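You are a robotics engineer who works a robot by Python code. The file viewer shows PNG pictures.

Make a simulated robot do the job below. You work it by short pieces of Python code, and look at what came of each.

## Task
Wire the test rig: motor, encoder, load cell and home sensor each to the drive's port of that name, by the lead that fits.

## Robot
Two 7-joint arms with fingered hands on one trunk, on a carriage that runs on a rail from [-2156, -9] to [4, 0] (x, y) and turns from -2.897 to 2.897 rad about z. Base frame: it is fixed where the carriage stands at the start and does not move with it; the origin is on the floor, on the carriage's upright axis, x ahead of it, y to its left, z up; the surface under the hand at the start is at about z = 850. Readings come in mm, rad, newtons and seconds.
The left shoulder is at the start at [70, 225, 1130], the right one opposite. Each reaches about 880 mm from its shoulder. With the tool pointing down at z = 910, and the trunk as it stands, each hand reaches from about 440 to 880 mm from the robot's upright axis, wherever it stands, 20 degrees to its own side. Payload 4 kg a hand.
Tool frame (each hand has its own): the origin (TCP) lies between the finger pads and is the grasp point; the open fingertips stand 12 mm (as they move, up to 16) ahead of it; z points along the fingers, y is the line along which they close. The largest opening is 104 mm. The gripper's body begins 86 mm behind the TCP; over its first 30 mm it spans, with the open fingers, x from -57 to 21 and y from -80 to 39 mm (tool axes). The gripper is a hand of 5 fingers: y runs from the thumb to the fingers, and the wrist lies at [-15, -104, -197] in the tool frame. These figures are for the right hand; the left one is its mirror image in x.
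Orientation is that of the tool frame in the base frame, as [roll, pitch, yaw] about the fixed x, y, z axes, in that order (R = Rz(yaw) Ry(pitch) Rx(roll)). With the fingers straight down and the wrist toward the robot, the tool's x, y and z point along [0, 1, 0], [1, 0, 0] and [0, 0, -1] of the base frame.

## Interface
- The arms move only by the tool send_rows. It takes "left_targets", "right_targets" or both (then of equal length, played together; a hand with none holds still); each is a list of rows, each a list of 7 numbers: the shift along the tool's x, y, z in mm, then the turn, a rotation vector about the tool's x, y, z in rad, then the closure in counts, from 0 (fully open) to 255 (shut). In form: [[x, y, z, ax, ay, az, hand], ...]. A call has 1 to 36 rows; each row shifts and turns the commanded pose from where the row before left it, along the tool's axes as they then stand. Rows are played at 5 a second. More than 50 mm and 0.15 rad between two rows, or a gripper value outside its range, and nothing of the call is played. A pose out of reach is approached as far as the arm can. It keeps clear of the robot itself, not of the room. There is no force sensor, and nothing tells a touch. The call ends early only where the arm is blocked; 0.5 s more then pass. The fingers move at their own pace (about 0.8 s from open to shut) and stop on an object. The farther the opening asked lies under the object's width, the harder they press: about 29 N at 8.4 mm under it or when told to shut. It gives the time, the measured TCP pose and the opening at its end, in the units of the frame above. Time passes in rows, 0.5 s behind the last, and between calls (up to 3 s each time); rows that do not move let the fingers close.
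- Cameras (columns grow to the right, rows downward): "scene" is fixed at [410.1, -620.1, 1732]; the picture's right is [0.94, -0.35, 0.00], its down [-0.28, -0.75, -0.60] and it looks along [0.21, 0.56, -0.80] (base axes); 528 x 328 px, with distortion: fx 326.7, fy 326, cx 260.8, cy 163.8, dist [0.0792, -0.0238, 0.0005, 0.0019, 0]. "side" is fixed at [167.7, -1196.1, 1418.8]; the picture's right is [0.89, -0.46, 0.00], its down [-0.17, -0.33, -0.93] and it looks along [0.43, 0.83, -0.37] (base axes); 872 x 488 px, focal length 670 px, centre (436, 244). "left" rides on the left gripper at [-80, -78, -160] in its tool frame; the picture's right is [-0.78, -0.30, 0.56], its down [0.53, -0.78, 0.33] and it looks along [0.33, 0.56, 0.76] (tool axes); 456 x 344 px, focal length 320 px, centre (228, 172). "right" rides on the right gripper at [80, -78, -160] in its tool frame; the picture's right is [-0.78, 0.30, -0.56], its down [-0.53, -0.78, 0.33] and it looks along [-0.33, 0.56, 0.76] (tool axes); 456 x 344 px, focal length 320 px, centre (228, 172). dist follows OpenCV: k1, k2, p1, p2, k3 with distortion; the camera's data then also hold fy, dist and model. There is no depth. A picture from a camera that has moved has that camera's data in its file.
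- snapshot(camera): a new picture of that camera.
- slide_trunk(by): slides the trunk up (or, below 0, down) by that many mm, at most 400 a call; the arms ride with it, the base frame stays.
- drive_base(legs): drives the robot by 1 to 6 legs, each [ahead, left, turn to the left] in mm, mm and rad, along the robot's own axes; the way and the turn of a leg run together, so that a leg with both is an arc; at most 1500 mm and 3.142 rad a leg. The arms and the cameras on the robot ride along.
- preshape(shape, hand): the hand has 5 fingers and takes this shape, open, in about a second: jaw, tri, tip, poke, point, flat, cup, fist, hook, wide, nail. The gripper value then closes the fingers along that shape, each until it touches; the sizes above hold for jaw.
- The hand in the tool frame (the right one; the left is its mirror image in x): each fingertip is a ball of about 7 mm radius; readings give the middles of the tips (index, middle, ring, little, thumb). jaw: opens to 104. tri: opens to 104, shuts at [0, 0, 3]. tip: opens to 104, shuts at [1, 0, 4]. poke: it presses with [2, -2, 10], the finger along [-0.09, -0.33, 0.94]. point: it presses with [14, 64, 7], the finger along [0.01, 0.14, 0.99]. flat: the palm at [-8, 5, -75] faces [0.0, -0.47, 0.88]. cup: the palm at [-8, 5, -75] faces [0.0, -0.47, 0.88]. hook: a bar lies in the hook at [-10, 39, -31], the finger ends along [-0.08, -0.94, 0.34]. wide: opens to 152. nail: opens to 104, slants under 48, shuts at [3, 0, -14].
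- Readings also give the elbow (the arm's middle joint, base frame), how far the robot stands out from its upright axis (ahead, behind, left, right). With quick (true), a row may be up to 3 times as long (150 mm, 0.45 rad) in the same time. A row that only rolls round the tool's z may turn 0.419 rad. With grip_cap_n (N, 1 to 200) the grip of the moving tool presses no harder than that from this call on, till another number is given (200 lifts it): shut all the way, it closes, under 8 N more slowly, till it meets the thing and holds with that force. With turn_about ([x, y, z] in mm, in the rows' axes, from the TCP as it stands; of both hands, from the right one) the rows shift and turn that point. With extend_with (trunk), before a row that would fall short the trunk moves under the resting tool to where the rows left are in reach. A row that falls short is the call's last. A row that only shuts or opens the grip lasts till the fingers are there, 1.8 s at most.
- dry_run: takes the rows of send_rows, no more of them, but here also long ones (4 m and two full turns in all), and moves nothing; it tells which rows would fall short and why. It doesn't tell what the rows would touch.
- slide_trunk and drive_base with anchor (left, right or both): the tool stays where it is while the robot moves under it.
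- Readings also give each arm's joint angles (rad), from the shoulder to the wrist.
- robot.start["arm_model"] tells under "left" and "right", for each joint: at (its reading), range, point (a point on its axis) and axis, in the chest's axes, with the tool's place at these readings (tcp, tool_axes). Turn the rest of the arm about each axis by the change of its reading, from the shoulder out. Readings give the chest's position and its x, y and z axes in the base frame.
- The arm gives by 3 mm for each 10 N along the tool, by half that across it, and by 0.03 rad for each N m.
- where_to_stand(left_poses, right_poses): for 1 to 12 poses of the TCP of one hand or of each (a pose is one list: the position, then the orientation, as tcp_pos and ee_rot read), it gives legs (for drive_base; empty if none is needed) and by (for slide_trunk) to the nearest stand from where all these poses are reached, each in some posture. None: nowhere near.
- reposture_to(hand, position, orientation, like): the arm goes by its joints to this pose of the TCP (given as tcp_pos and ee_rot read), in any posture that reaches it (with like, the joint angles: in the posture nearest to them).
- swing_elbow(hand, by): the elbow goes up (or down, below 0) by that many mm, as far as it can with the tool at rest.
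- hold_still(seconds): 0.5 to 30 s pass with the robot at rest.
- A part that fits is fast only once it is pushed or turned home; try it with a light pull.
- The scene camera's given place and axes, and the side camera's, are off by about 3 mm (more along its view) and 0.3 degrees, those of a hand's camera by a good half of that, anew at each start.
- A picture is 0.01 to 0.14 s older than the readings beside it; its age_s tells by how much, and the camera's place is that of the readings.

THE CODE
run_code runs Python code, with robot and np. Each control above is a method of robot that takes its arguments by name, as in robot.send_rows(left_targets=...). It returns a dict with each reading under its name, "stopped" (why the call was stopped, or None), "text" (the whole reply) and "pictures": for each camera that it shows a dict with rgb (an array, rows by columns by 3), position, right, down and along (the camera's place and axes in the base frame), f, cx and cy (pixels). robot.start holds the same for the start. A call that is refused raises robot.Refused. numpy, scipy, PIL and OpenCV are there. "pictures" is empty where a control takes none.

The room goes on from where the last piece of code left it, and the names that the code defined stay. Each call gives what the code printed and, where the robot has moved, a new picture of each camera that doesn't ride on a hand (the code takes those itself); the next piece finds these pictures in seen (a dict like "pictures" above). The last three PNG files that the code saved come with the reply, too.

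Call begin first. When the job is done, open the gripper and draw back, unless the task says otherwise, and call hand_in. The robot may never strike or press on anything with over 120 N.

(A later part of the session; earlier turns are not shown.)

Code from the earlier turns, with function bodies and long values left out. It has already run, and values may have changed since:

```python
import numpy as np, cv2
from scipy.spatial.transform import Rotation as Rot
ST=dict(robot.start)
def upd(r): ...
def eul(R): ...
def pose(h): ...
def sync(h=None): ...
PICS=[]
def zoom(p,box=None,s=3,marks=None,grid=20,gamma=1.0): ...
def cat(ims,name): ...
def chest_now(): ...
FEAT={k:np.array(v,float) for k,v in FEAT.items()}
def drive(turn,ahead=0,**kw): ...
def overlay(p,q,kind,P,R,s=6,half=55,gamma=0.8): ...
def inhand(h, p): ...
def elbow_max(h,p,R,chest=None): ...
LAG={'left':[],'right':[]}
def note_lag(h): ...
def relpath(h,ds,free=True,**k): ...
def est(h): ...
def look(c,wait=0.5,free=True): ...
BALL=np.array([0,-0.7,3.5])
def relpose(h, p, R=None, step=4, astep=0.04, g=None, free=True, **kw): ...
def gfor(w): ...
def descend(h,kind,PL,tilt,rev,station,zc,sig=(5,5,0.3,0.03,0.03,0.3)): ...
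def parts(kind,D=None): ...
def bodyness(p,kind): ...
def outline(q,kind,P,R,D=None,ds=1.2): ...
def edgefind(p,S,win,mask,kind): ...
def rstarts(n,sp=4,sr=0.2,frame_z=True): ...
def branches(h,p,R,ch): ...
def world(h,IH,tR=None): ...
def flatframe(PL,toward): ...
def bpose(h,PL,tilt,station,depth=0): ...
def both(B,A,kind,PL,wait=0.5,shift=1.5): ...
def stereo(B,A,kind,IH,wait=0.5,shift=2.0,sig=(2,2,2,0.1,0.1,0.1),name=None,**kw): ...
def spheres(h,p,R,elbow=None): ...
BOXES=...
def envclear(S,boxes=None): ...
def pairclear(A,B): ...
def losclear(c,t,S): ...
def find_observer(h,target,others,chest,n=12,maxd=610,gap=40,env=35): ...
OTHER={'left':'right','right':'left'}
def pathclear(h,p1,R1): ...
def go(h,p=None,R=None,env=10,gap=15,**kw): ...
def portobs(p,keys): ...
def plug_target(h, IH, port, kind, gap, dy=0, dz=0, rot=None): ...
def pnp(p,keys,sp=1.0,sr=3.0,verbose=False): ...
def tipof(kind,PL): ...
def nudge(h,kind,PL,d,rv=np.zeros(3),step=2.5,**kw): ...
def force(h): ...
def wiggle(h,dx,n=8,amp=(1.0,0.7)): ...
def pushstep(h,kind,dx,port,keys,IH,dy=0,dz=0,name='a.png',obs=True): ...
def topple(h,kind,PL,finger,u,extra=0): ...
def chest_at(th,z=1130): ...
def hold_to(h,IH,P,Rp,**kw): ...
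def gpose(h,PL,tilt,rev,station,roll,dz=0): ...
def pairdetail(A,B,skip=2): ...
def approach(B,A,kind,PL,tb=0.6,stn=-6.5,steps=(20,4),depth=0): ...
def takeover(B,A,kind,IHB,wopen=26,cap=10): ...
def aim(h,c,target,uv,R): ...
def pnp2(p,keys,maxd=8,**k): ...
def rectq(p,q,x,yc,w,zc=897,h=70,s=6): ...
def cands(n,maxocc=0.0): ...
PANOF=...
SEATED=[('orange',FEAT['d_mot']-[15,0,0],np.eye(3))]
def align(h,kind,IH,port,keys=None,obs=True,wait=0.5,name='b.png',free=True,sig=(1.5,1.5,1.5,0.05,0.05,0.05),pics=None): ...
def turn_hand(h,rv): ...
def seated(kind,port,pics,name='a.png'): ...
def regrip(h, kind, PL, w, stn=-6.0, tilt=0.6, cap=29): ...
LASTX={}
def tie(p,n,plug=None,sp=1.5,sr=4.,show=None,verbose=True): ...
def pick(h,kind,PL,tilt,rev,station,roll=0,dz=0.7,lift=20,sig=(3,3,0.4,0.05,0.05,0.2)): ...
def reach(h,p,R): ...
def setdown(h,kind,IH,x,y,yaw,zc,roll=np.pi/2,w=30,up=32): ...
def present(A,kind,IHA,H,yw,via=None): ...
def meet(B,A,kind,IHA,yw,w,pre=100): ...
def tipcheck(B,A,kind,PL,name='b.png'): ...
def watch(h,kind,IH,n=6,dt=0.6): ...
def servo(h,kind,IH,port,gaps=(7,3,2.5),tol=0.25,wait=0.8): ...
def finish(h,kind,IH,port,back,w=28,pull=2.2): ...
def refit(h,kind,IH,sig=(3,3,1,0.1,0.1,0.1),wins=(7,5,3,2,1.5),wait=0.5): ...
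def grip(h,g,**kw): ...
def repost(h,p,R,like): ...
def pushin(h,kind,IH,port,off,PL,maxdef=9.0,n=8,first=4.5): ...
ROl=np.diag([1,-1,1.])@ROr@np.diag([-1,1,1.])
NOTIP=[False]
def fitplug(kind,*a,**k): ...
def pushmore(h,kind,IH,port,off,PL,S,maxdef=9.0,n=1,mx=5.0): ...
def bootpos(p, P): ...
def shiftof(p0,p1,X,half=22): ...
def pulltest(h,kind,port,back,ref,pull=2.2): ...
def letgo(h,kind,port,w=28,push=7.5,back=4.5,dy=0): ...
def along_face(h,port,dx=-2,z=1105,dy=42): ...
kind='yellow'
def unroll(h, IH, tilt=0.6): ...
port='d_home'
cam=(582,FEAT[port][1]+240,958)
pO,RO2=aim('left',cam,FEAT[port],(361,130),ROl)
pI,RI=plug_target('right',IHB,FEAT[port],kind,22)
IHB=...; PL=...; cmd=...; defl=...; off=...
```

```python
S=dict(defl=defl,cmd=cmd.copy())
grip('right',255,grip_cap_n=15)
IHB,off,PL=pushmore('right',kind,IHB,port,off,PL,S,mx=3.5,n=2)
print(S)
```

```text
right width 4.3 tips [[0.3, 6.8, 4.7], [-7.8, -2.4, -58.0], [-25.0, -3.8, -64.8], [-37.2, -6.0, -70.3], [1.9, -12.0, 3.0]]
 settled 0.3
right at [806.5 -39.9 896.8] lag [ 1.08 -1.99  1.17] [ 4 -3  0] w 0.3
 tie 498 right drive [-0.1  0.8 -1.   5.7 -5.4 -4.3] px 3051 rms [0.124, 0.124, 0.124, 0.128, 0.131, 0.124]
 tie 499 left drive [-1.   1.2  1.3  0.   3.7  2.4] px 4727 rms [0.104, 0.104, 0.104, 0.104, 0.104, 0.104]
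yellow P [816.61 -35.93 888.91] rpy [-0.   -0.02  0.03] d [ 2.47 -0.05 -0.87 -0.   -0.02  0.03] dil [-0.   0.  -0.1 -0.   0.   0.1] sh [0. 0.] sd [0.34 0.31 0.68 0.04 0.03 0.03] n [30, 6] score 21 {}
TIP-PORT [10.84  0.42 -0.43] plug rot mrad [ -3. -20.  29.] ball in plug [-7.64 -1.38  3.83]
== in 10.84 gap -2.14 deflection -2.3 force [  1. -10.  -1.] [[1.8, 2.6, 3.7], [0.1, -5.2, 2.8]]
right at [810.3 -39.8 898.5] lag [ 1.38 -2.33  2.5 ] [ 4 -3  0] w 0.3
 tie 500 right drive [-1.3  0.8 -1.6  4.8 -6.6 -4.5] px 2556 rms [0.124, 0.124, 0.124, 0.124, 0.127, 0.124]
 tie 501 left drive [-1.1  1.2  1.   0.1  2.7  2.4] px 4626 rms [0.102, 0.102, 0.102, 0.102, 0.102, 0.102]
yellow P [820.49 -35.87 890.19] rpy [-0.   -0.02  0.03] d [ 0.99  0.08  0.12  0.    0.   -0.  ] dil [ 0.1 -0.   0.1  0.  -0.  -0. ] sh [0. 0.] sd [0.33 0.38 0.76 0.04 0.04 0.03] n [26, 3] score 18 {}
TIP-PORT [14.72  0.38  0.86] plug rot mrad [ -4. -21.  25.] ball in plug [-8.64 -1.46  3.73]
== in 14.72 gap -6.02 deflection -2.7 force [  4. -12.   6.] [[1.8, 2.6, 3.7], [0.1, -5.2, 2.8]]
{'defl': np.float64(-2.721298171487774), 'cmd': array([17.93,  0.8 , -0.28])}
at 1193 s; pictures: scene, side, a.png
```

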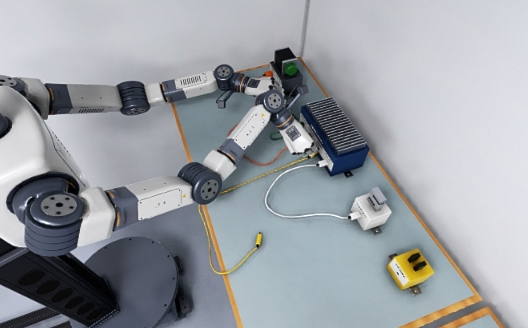

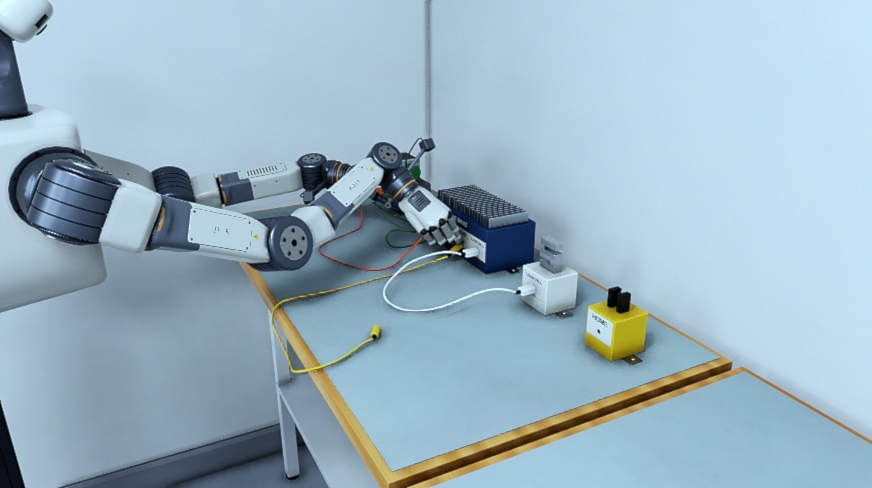

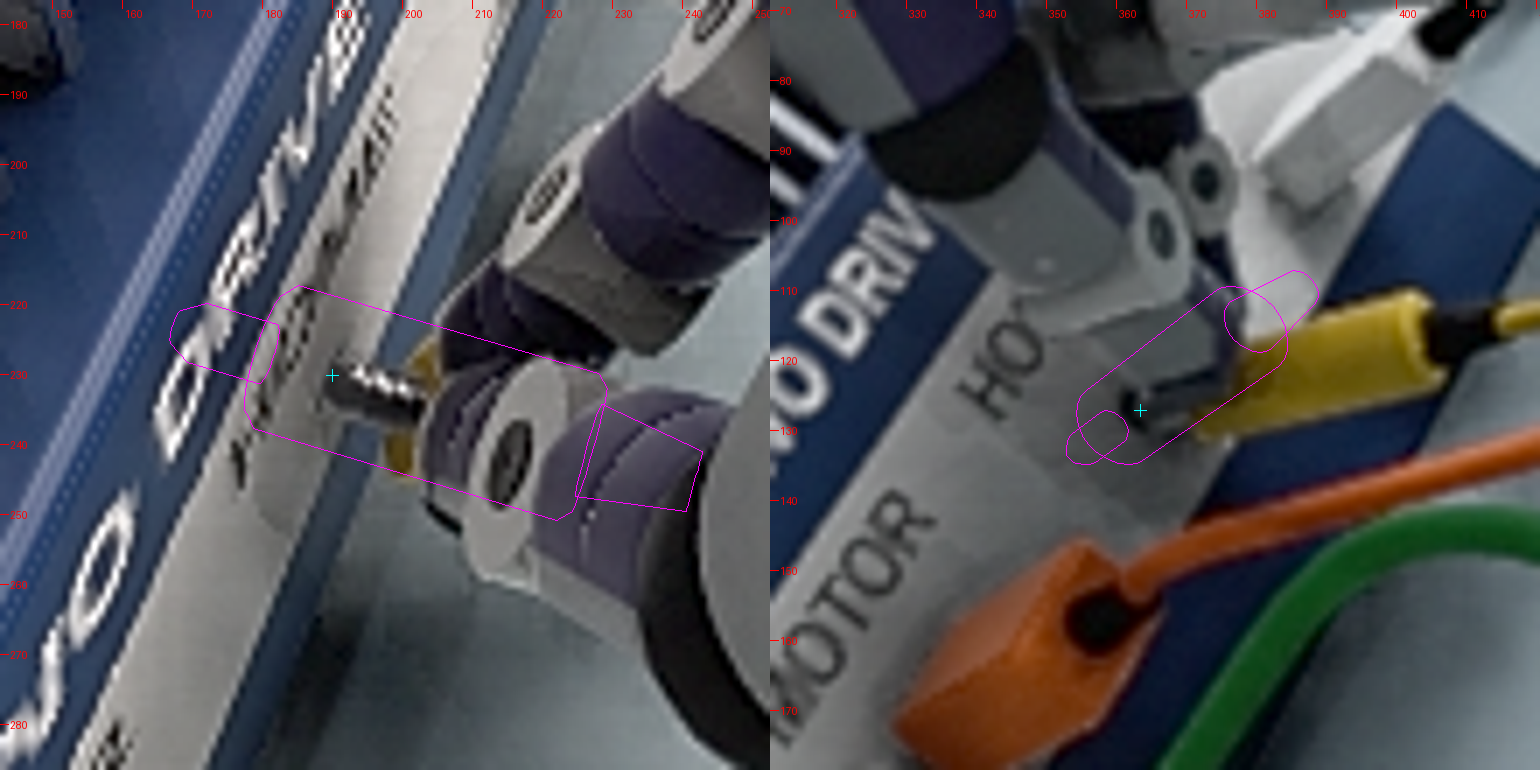

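```python
relpath('right',[[-3,0,12],[-12,0,8]],step=4,free=False)
grip('right',gfor(28))
a=look('right',0.8);b=look('left',0)
cat([zoom(a,(130,180,270,320),s=6,gamma=0.7),zoom(b,(310,60,450,200),s=6,gamma=0.6)],'a.png')
```

```text
right at [794.3 -39.1 917.2] lag [ 0.38 -1.63  1.2 ] [ 3 -4 -1] w 0.3
right width 29.3 tips [[0.2, 22.0, 3.9], [-9.5, -4.2, -47.4], [-24.9, -6.5, -56.2], [-37.2, -8.6, -61.4], [-0.3, -23.0, 2.5]]
at 1197 s; pictures: scene, side, a.png
```

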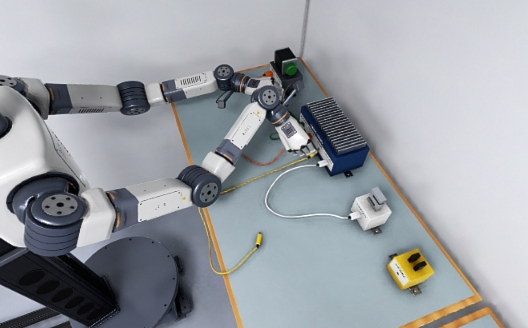

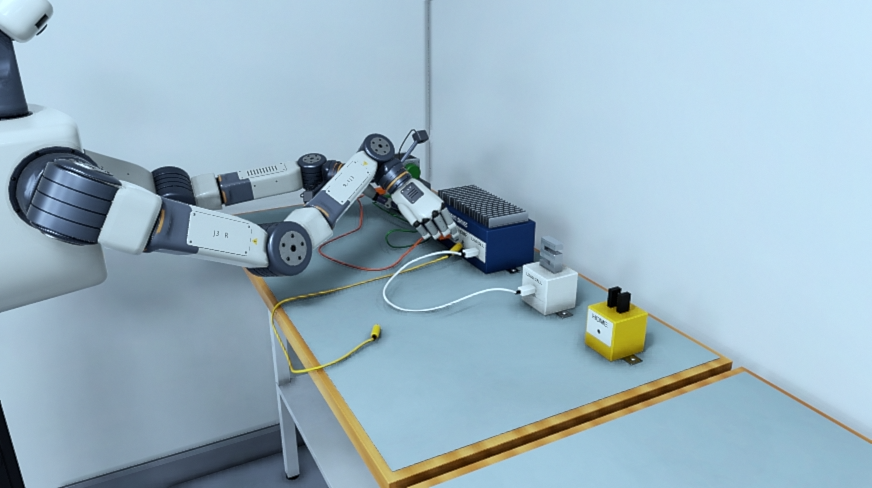

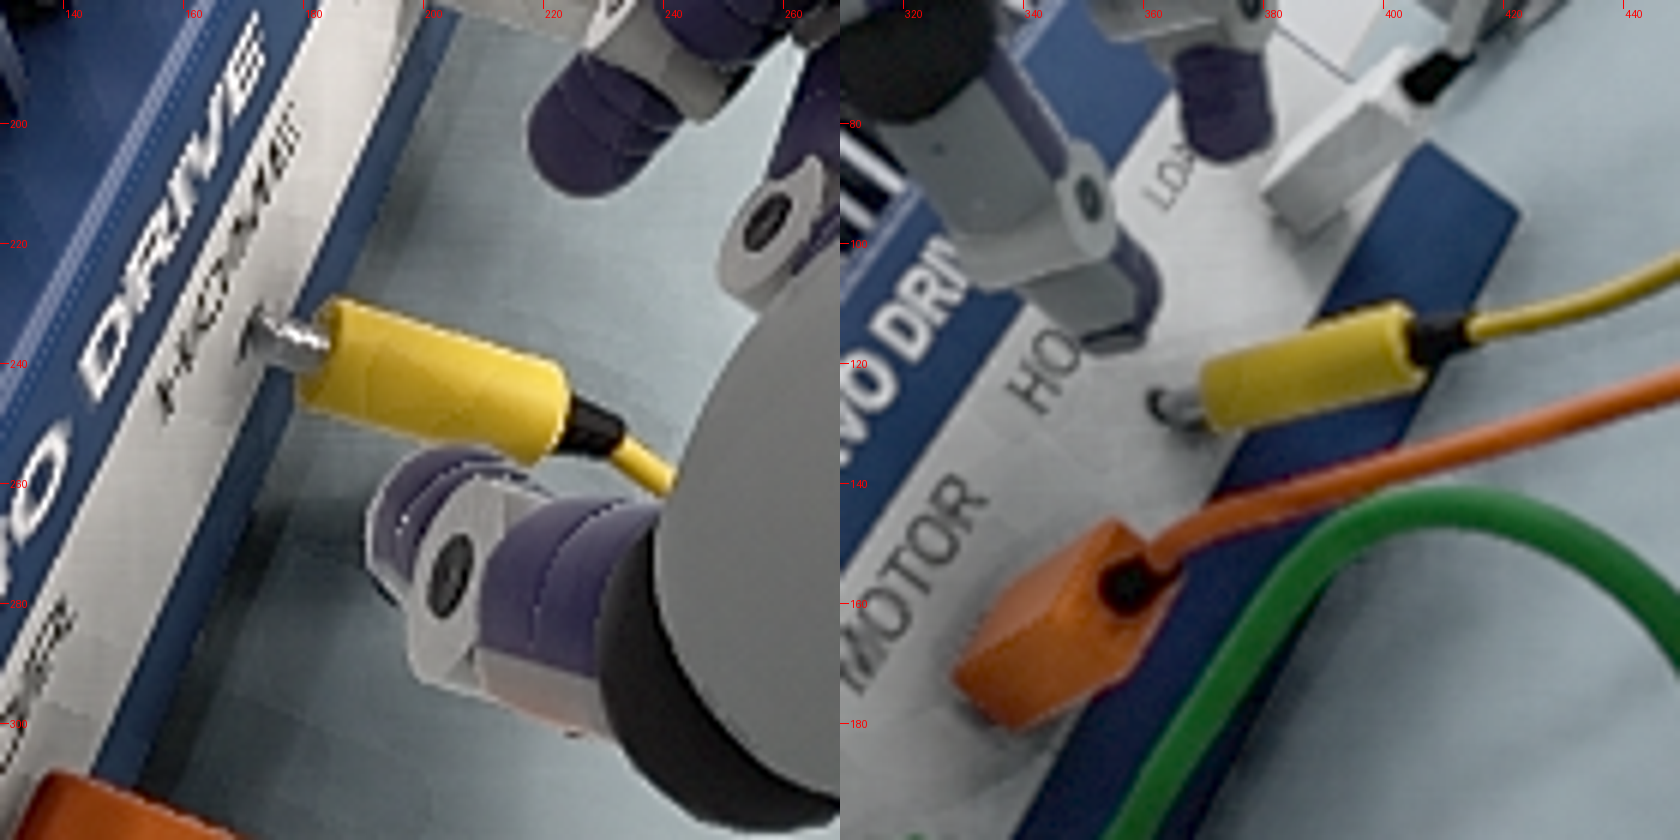

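```python
def freefit(kind,port,pics,PL0,sig=(3,3,3,0.002,0.15,0.15),wins=(7,5,3,2,1.5),name='a.png',starts=None):
    pl=[(kind,*PL0)]+[s for s in SEATED if abs(s[1][1]-FEAT[port][1])<200]
    vs=[(p,tie(p,PANOF[port],pl)) for p in pics]
    PL=fitplug(kind,vs,*PL0,sig=sig,wins=wins,shift=0.2 if len(pics)>1 else 0,starts=starts)
    # the first camera's hand in the ports' frame
    a=pics[0];q=vs[0][1];qt=inhand(a['cam'],a);Rt=np.stack([q[k] for k in('right','down','along')],1)@np.stack([qt[k] for k in('right','down','along')],1).T;t=q['position']-Rt@qt['position']
    print('tip-port',tipof(kind,PL)-FEAT[port],'ball in plug',PL[1].T@(t+Rt@BALL-PL[0]))
    cat([overlay(p,q,kind,*PL,s=7,gamma=0.7) for p,q in vs],name);return PL,(t,Rt)
R0=Rot.from_euler('y',-0.35).as_matrix();P0=FEAT[port]+[1.5,0,0]-R0[:,0]*23.7
PLh,(t_,Rt_)=freefit(kind,port,[a,b],(P0,R0))
print(t_,est('right')[0],np.array(ST['right_fingertips'])[[0,4]].tolist())
```

```text
tie 502 right drive [ 0.  -0.4 -1.6  4.1 -3.1 -4. ] px 3171 rms [0.102, 0.102, 0.102, 0.102, 0.102, 0.102]
 tie 503 left drive [-1.1  1.4  1.7  0.8  4.6  1.4] px 5164 rms [0.096, 0.096, 0.096, 0.096, 0.096, 0.096]
yellow P [809.28 -40.23 877.94] rpy [-0.01 -0.47  0.21] d [ 0.58 -4.56 -3.76 -0.   -0.12  0.21] dil [ 0.1  0.  -0.   0.4  0.  -0.3] sh [0. 0.] sd [0.18 0.14 0.28 0.   0.01 0.01] n [118, 97] score 148 {}
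tip-port [ 0.47 -0.04 -1.17] ball in plug [ 5.45  5.37 36.38]
[794.8  -37.68 915.69] [794.53 -37.91 917.51] [[0.2, 22.0, 3.9], [-0.3, -23.0, 2.5]]
at 1197 s; pictures: a.png
```

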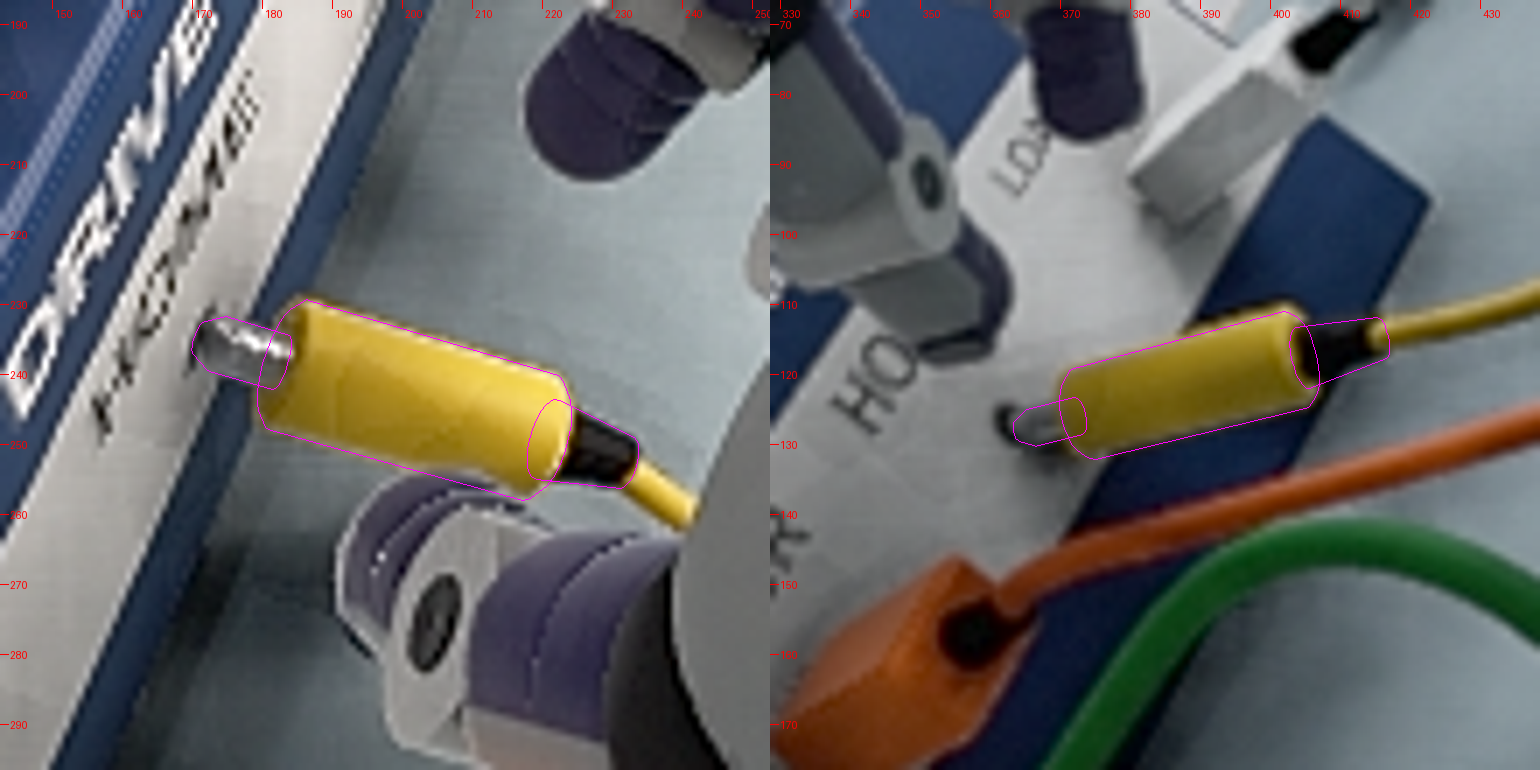

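```python
def toward(h,PL,tR,tilt,stn,up=0,depth=0,step=3):
    # move the hand by the difference, in the ports' frame, between where it is and the grip pose
    pb,RB=bpose(h,PL,tilt,stn,depth);pb=pb+PL[1][:,2]*up
    t,R=est(h);E=RB@tR[1].T
    p=t+pb-tR[0];R2=E@R
    S_=spheres(h,p,R2);print('env',round(envclear(S_),1),'pair',round(pairclear(S_,spheres(OTHER[h],*pose(OTHER[h]),ST[OTHER[h]+'_elbow'])),1),reach(h,p,R2))
    return p,R2
p,R=toward('right',PLh,(t_,Rt_),0.43,-6,0);print(p,eul(R))
branches('right',p,R,chest_now())
p,R=toward('right',PLh,(t_,Rt_),0.43,-6,25);print(p,eul(R))
print(BOXES)
```

```text
env 5.2 pair 87.5 ok
[801.23 -42.83 879.23] [ 3.11 -0.9   0.23]
    1 (0.05, array([ 1.31,  0.48, -1.57,  1.27, -2.81,  1.56, -0.26]), array([ 457.32, -243.31, 1050.87]))
    1 (0.06, array([ 1.32,  0.48, -1.59,  1.27, -2.8 ,  1.55, -0.25]), array([ 458.09, -242.61, 1053.67]))
    1 (0.1, array([ 1.35,  0.48, -1.64,  1.27, -2.76,  1.54, -0.22]), array([ 460.09, -241.65, 1062.06]))
    -1 (0.06, array([ 0.72, -0.34,  0.26,  1.27, -1.15, -1.09,  1.88]), array([315.91, -27.58, 900.14]))
    -1 (0.06, array([ 0.72, -0.35,  0.27,  1.27, -1.16, -1.08,  1.87]), array([315.28, -25.56, 901.1 ]))
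    -1 (0.49, array([ 0.8 ,  0.21, -0.57,  1.27, -0.45, -1.52,  2.3 ]), array([ 388.74, -181.63,  910.09]))
    -1 (0.08, array([ 1.35,  0.48, -1.65,  1.27,  0.38, -1.54,  2.92]), array([ 460.16, -241.58, 1062.36]))
env 23.4 pair 92.6 ok
[790.11 -44.9  901.53] [ 3.11 -0.9   0.23]
[([410, -1500, 0], [1010, 500, 850]), ([829, -132, 850], [945, 120, 970]), ([829, 283, 850], [935, 425, 985]), ([829, -335, 850], [905, -258, 982]), ([829, -512, 850], [905, -440, 950]), ([1030, -2000, 0], [2000, 2000, 3000]), ([-3000, 595, 0], [2000, 900, 3000])]
at 1197 s; pictures: scene, side
```

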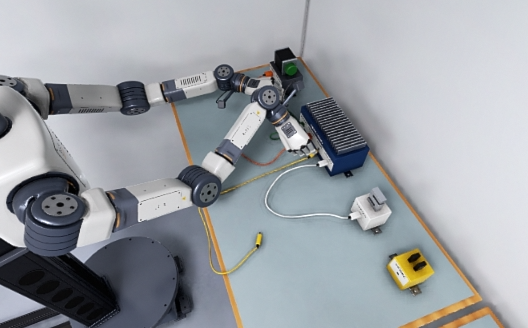

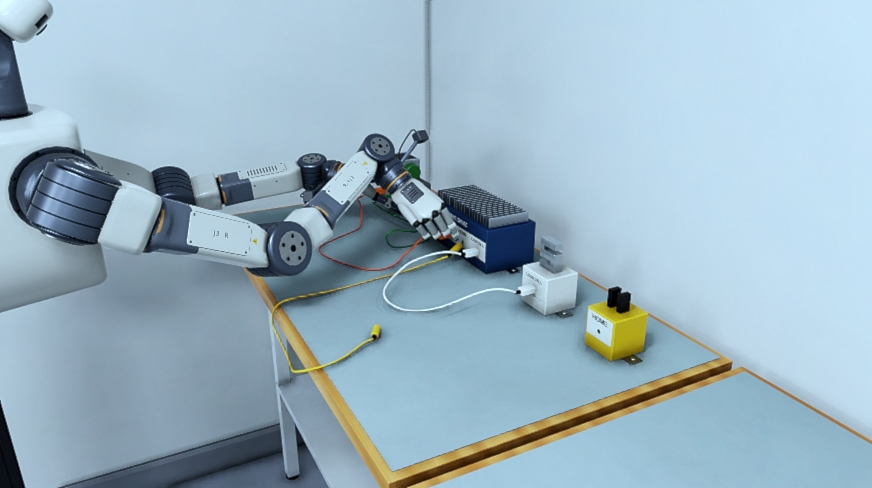

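```python
r=upd(robot.slide_trunk(by=50,anchor='both'));print(r.get('stopped'));sync();LAG['right']=[];LAG['left']=[];note_lag('right');note_lag('left')
print(ST['chest position'],pose('right')[0],pose('left')[0],ST['right_elbow'])
a=look('right',0.8);b=look('left',0);LASTX.clear()
PLh,tR=freefit(kind,port,[a,b],PLh,sig=(2,2,2,0.002,0.08,0.08),wins=(4,3,2,1.5))
p,R=toward('right',PLh,tR,0.4,-6,26)
relpose('right',p,R,step=3,astep=0.03);print(ST['right_elbow'])
a=look('right',0.8);b=look('left',0);LASTX.clear()
PLh,tR=freefit(kind,port,[a,b],PLh,sig=(2,2,2,0.002,0.08,0.08),wins=(4,3,2,1.5))
```

```text
None
[-0.2, 0.8, 1182.7] [794.6 -37.9 917.1] [769.  148.1 939.1] [410.3, -106.3, 1010.2]
 tie 504 right drive [ 0.4 -0.5 -1.9  4.6 -2.  -4.1] px 3197 rms [0.107, 0.107, 0.107, 0.107, 0.107, 0.107]
 tie 505 left drive [-1.4  1.8  1.5  1.6  6.   1.6] px 5191 rms [0.094, 0.094, 0.094, 0.094, 0.094, 0.094]
yellow P [809.25 -40.25 877.97] rpy [-0.01 -0.46  0.21] d [-0.03 -0.02  0.03  0.    0.01 -0.  ] dil [ 0.   0.1 -0.   0.4 -0.  -0.3] sh [-0.  0.] sd [0.17 0.14 0.28 0.   0.01 0.01] n [116, 96] score 151 {}
tip-port [ 0.52 -0.12 -1.25] ball in plug [ 5.27  5.3  36.39]
env 24.0 pair 91.2 ok
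right at [789.2 -46.2 901.8] dlag [-0.43 -1.26 -1.22] [-2  8 -1] w 29.4
[363.5, -159.7, 937.4]
 tie 506 right drive [ 1.2  1.2 -0.2  0.5  6.7 -4.9] px 9012 rms [0.102, 0.102, 0.102, 0.102, 0.102, 0.102]
 tie 507 left drive [-2.3  1.5  1.6  1.2  6.3  3.7] px 5513 rms [0.075]
yellow P [809.14 -40.58 877.99] rpy [-0.01 -0.46  0.22] d [-0.11 -0.33  0.02 -0.    0.01  0.  ] dil [ 0.3 -0.1  0.   0.5  0.  -0. ] sh [ 0. -0.] sd [0.2  0.12 0.29 0.   0.01 0.01] n [120, 102] score 160 {}
tip-port [ 0.44 -0.35 -1.35] ball in plug [-6.38  0.53 26.77]
at 1203 s; pictures: scene, side, a.png
```

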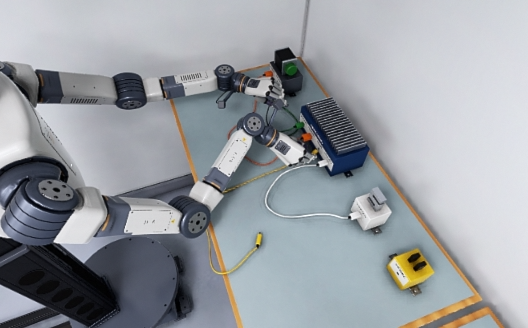

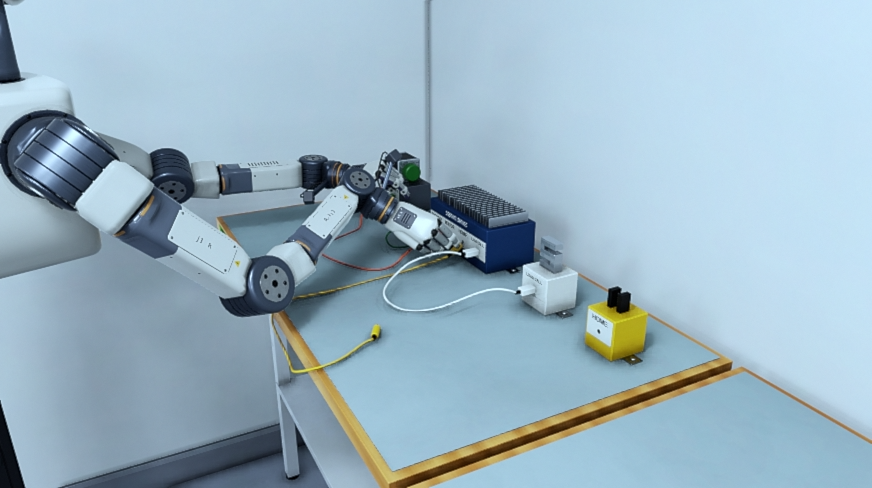

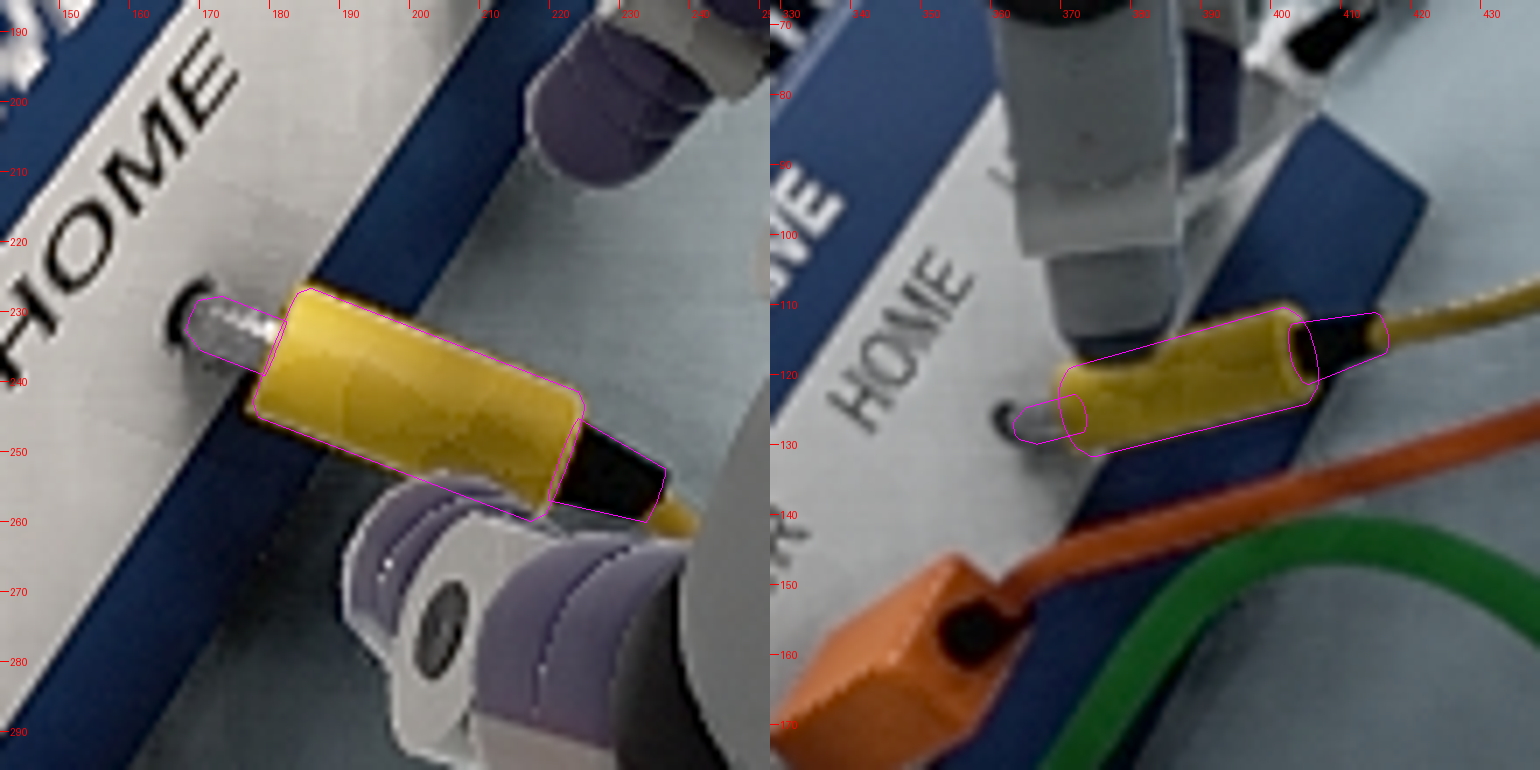

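```python
for up in (9,-0.8):
    p,R=toward('right',PLh,tR,0.4,-6,up)
    relpose('right',p,R,step=2.5,astep=0.03);print(ST['right_elbow'])
    a=look('right',0.8);b=look('left',0)
    PLh,tR=freefit(kind,port,[a,b],PLh,sig=(1.5,1.5,1.0,0.002,0.05,0.05),wins=(4,3,2,1.5))
print(np.array(ST['right_fingertips'])[[0,4]].tolist())
```

```text
env 14.3 pair 88.0 ok
right at [799.5 -47.6 887.4] dlag [ 1.76 -3.05  0.87] [-2 -4  0] w 29.4
[363.5, -159.7, 937.4]
 tie 508 right drive [ 0.8  0.7  0.1 -1.   3.4 -5.1] px 10612 rms [0.108, 0.108, 0.108, 0.108, 0.108, 0.108]
 tie 509 left drive [-2.4  1.6  1.6  1.1  6.   3.5] px 5538 rms [0.075]
yellow P [809.09 -40.52 878.21] rpy [-0.01 -0.47  0.22] d [-0.05  0.06  0.22  0.   -0.01  0.  ] dil [ 0.3  0.1  0.1  0.3 -0.  -0.1] sh [ 0.1 -0. ] sd [0.2  0.12 0.3  0.   0.01 0.01] n [142, 78] score 170 {}
tip-port [ 0.3  -0.28 -0.96] ball in plug [-5.69 -1.53  9.58]
env 4.6 pair 85.8 ok
right at [801.7 -41.9 877.9] dlag [-0.14  1.05  0.69] [-2  1  0] w 29.4
[365.1, -156.4, 938.6]
 tie 510 right drive [ 2.2  1.9  0.4 -2.4  7.7 -5.7] px 11951 rms [0.112, 0.112, 0.112, 0.112, 0.112, 0.112]
 tie 511 left drive [-2.4  1.6  1.6  1.   6.   3.4] px 5376 rms [0.078, 0.078]
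yellow P [809.08 -40.5  878.26] rpy [-0.01 -0.47  0.22] d [-0.    0.02  0.05 -0.   -0.01  0.  ] dil [ 0.3  0.   0.1  0.4 -0.1 -0. ] sh [ 0. -0.] sd [0.19 0.13 0.29 0.   0.01 0.01] n [151, 65] score 178 {}
tip-port [ 0.22 -0.22 -0.79] ball in plug [-5.08  0.97 -0.97]
[[0.2, 22.0, 3.9], [-0.3, -23.0, 2.5]]
at 1208 s; pictures: scene, side, a.png
```

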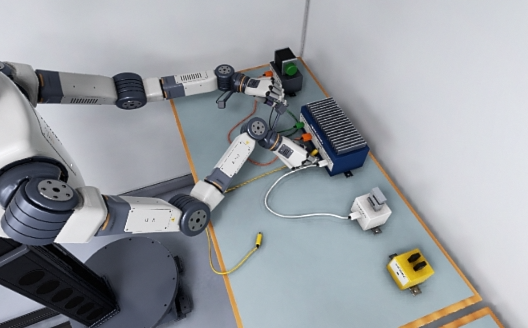

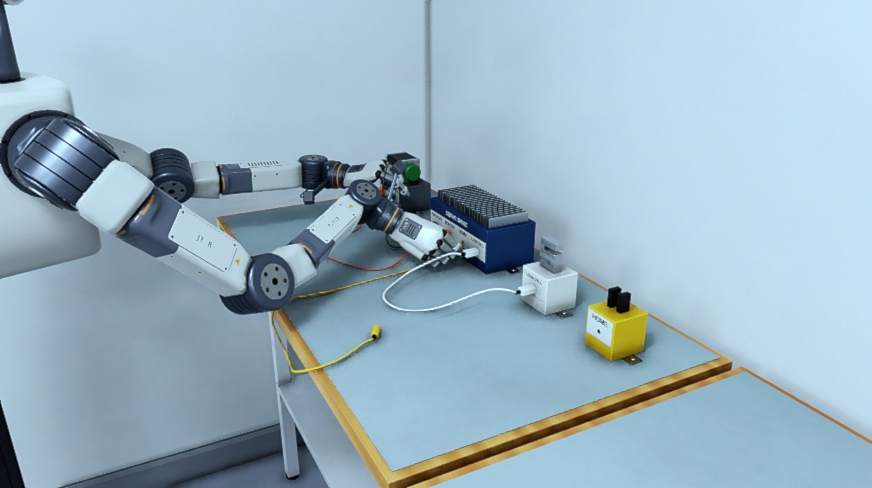

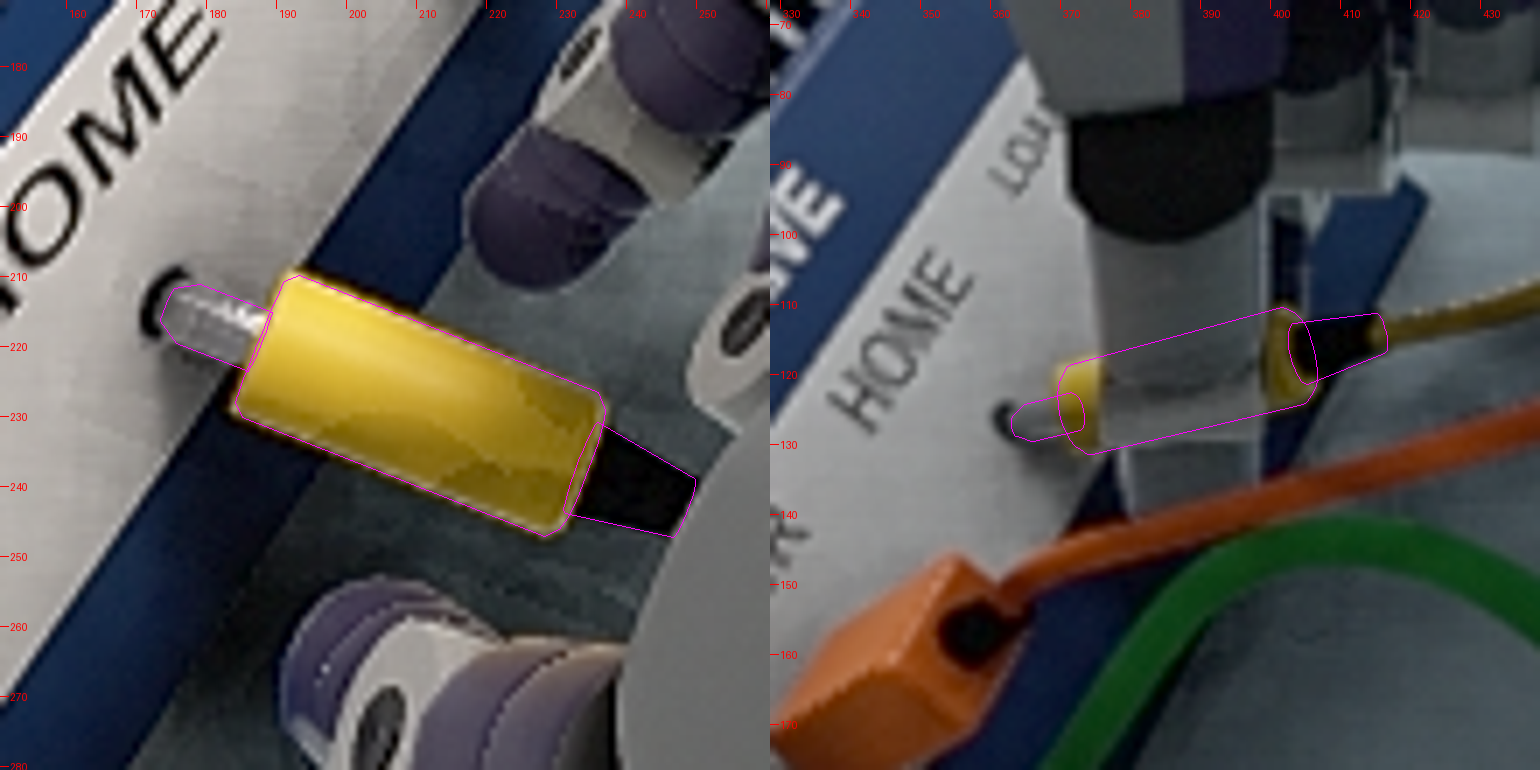

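```python
relpath('right',[PLh[1]@np.array([-0.8,-2.0,0.1])],step=1.2)
a=look('right',0.8);b=look('left',0)
PLh,tR=freefit(kind,port,[a,b],PLh,sig=(1.5,1.5,1.0,0.002,0.05,0.05),wins=(4,3,2,1.5),name='b.png')
e=PLh[1].T@(tR[0]+tR[1]@BALL-PLh[0])
if -1.8<e[2]<0.2:
    grip('right',255,grip_cap_n=10)
    a=look('right',0.8,free=False);b=look('left',0)
    PLh,tR=freefit(kind,port,[a,b],PLh,sig=(1.5,1.5,1.5,0.002,0.08,0.08),wins=(5,3,2,1.5))
    IHB=(tR[1].T@(PLh[0]-tR[0]),tR[1].T@PLh[1]);print(np.array(ST['right_fingertips'])[[0,4]].tolist(),ST['right_width'],force('right'))
```

```text
right at [802.1 -45.1 877.8] lag [ 0.41 -1.47  1.08] [-7  3 -2] w 29.4
 tie 512 right drive [ 1.8  2.2  0.5 -1.7  6.8 -5.6] px 11957 rms [0.11, 0.11, 0.11, 0.117, 0.118, 0.11]
 tie 513 left drive [-2.4  1.6  1.5  1.   5.7  3.3] px 5464 rms [0.078, 0.078]
yellow P [809.05 -40.5  878.28] rpy [-0.01 -0.47  0.22] d [-0.04  0.01  0.02  0.    0.   -0.  ] dil [ 0.2  0.   0.2  0.4 -0.  -0. ] sh [0. 0.] sd [0.19 0.12 0.29 0.   0.01 0.01] n [152, 71] score 179 {}
tip-port [ 0.2  -0.22 -0.79] ball in plug [-6.01 -0.82 -0.56]
right width 2.1 tips [[3.6, 8.7, 6.0], [-7.2, -3.6, -50.1], [-25.3, -6.7, -58.4], [-35.5, -7.5, -63.5], [0.0, -13.6, 3.2]]
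 settled 2.2
 tie 514 right drive [ 1.4  2.6  0.6  0.4  5.6 -3.8] px 11983 rms [0.11, 0.11, 0.11, 0.133, 0.13, 0.11]
 tie 515 left drive [-2.7  1.1  1.6  1.5  5.6  4.1] px 5568 rms [0.079, 0.079]
yellow P [809.54 -41.23 877.74] rpy [-0.02 -0.5   0.26] d [ 0.49 -0.73 -0.54 -0.   -0.03  0.04] dil [ 0.2  0.   0.1  0.4 -0.1  0. ] sh [0. 0.] sd [0.2  0.14 0.3  0.   0.01 0.01] n [120, 71] score 147 {}
tip-port [ 0.23 -0.23 -0.8 ] ball in plug [-6.88 -0.89  0.15]
[[3.3, 9.7, 5.8], [-0.1, -12.8, 3.1]] 1.3 [ -1.92 -13.95  -4.14]
at 1212 s; pictures: scene, side, b.png, a.png
```

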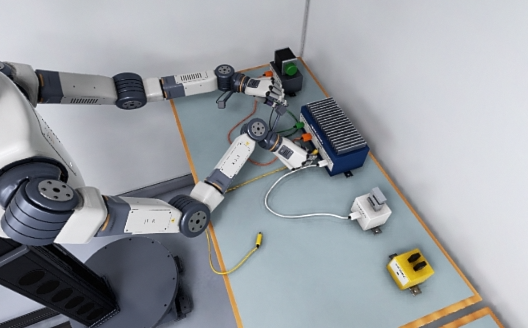

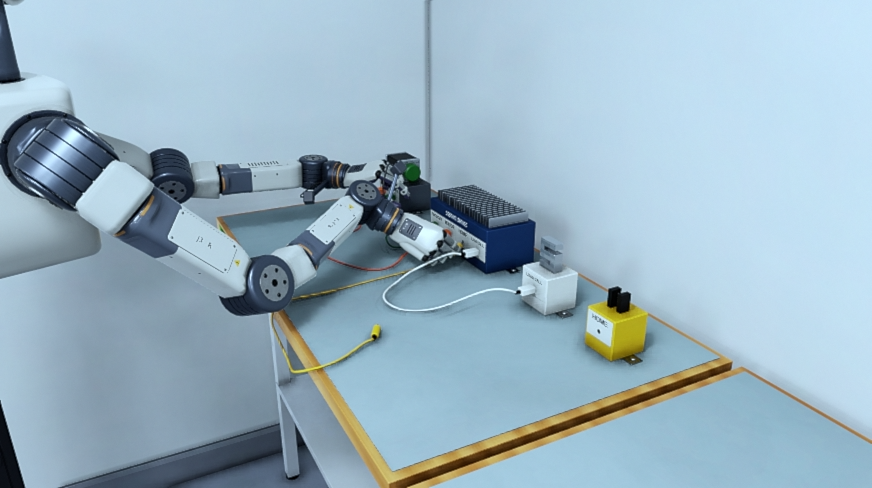

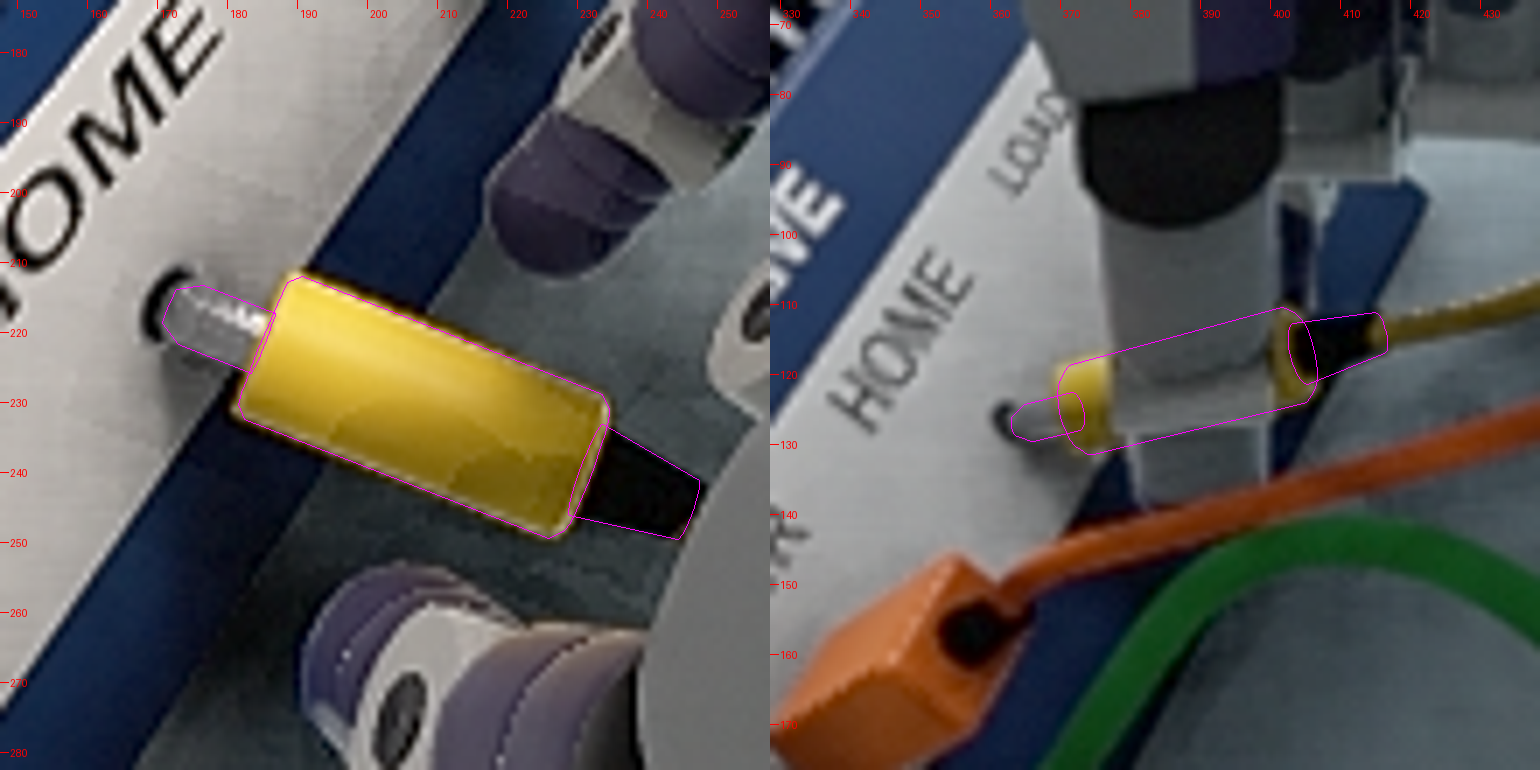

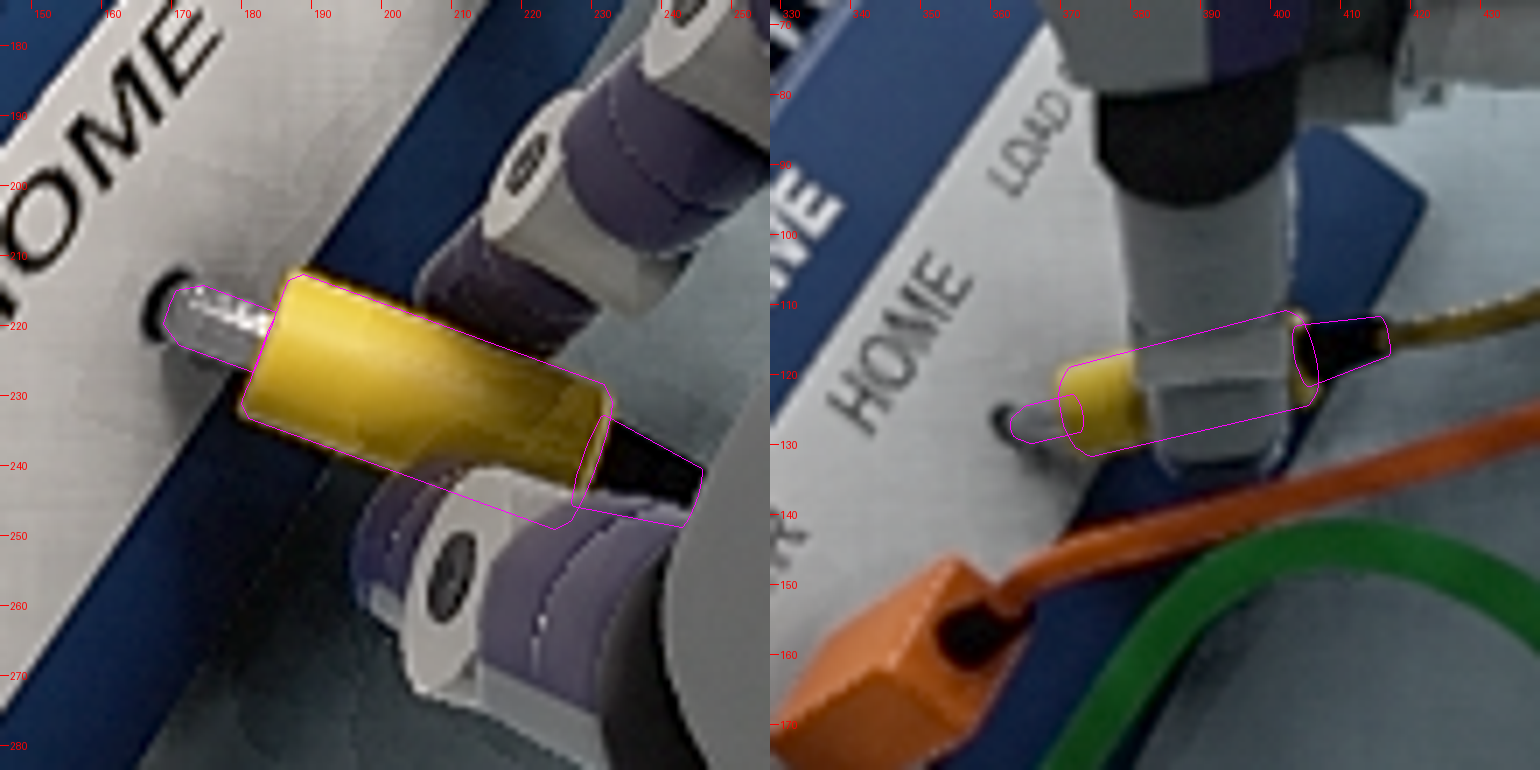

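```python
relpath('right',[[-8,-1,-1],[-14,0,14]],step=3,free=False)
IHB=unroll('right',IHB,0.36)
cam=(566,FEAT[port][1]+255,958)
pO,RO2=aim('left',cam,FEAT[port],(361,130),ROl);print(pO)
go('left',pO,RO2,step=8)
pI,RI=plug_target('right',IHB,FEAT[port],kind,24);print(pI,eul(RI))
t,R=est('right');Rm=R@Rot.from_rotvec(0.7*Rot.from_matrix(R.T@RI).as_rotvec()).as_matrix()
go('right',pI+[-8,0,8],Rm,step=6,env=5);print(ST['right_elbow'])
r=upd(robot.slide_trunk(by=-62,anchor='both'));print(r.get('stopped'));sync()
drive(0.375-ST['robot x, y, heading'][2],anchor='both')
LAG['right']=[];LAG['left']=[];note_lag('right');note_lag('left')
pE,_=plug_target('right',IHB,FEAT[port],kind,-19);print(reach('right',pE,RI),elbow_max('right',pE,RI),elbow_max('left',*pose('left')))
go('right',pI,RI,step=5,env=5);print(ST['right_elbow'],np.round(ST['right_joint angles'],2))
LASTX.clear();IHB,off,rv,PL=align('right',kind,IHB,port,sig=(1.5,1.5,1.5,0.002,0.05,0.05))
```

```text
right at [780.  -46.2 889.1] lag [ 0.31 -1.57 -0.62] [-4  2  0] w 1.2
[751.86 163.09 940.04]
left at [752.5 163.8 940.7] err [0.64 0.71 0.66] [ 3  4 -6] w 23.7 elb [277.0, 326.9, 1001.5]
[773.61 -37.21 893.23] [ 3.14 -0.36 -0.04]
right at [766.7 -37.7 903.6] err [ 1.09 -0.49  2.37] [ 4 -1 -2] w 1.2 elb [400.9, -118.4, 990.0]
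[400.9, -118.4, 990.0]
None
base [-0.6, -1.6, 0.377] chest [0.1, -0.7, 1123.4] L [751.8, 162.4, 940.1] [274.6, 321.0, 976.9] R [766.1, -38.1, 902.6] [423.9, -120.3, 934.3]
ok (np.float64(16.669077903005075), np.float64(643.4447033471552)) (np.float64(369.9964182564741), np.float64(633.5170435908207))
right at [775.  -37.1 892.2] err [ 1.39  0.11 -1.03] [ 2 -1  1] w 1.2 elb [438.8, -95.2, 970.2]
[438.8, -95.2, 970.2] [ 1.05  0.09 -0.32  0.96 -0.44 -1.98  2.01]
 tie 516 right drive [-1.2  0.6 -0.6  5.3 -4.5 -2.3] px 3630 rms [0.103, 0.103, 0.108, 0.103, 0.103, 0.103]
 tie 517 left drive [-0.8  1.2  0.8  0.4  3.3  0.4] px 4763 rms [0.076, 0.076]
yellow P [780.88 -31.23 888.58] rpy [0.01 0.04 0.12] d [-1.53  2.26  0.29 -0.    0.05  0.12] dil [ 0.3 -0.   0.   0.5  0.2  0.1] sh [-0.  0.] sd [0.16 0.17 0.24 0.   0.01 0.02] n [65, 67] score 78 {}
TIP-PORT [-25.06   7.24  -2.2 ] plug rot mrad [  8.  41. 118.] ball in plug [-5.67 -2.5  -0.41]
at 1222 s; pictures: scene, side, b.png
```

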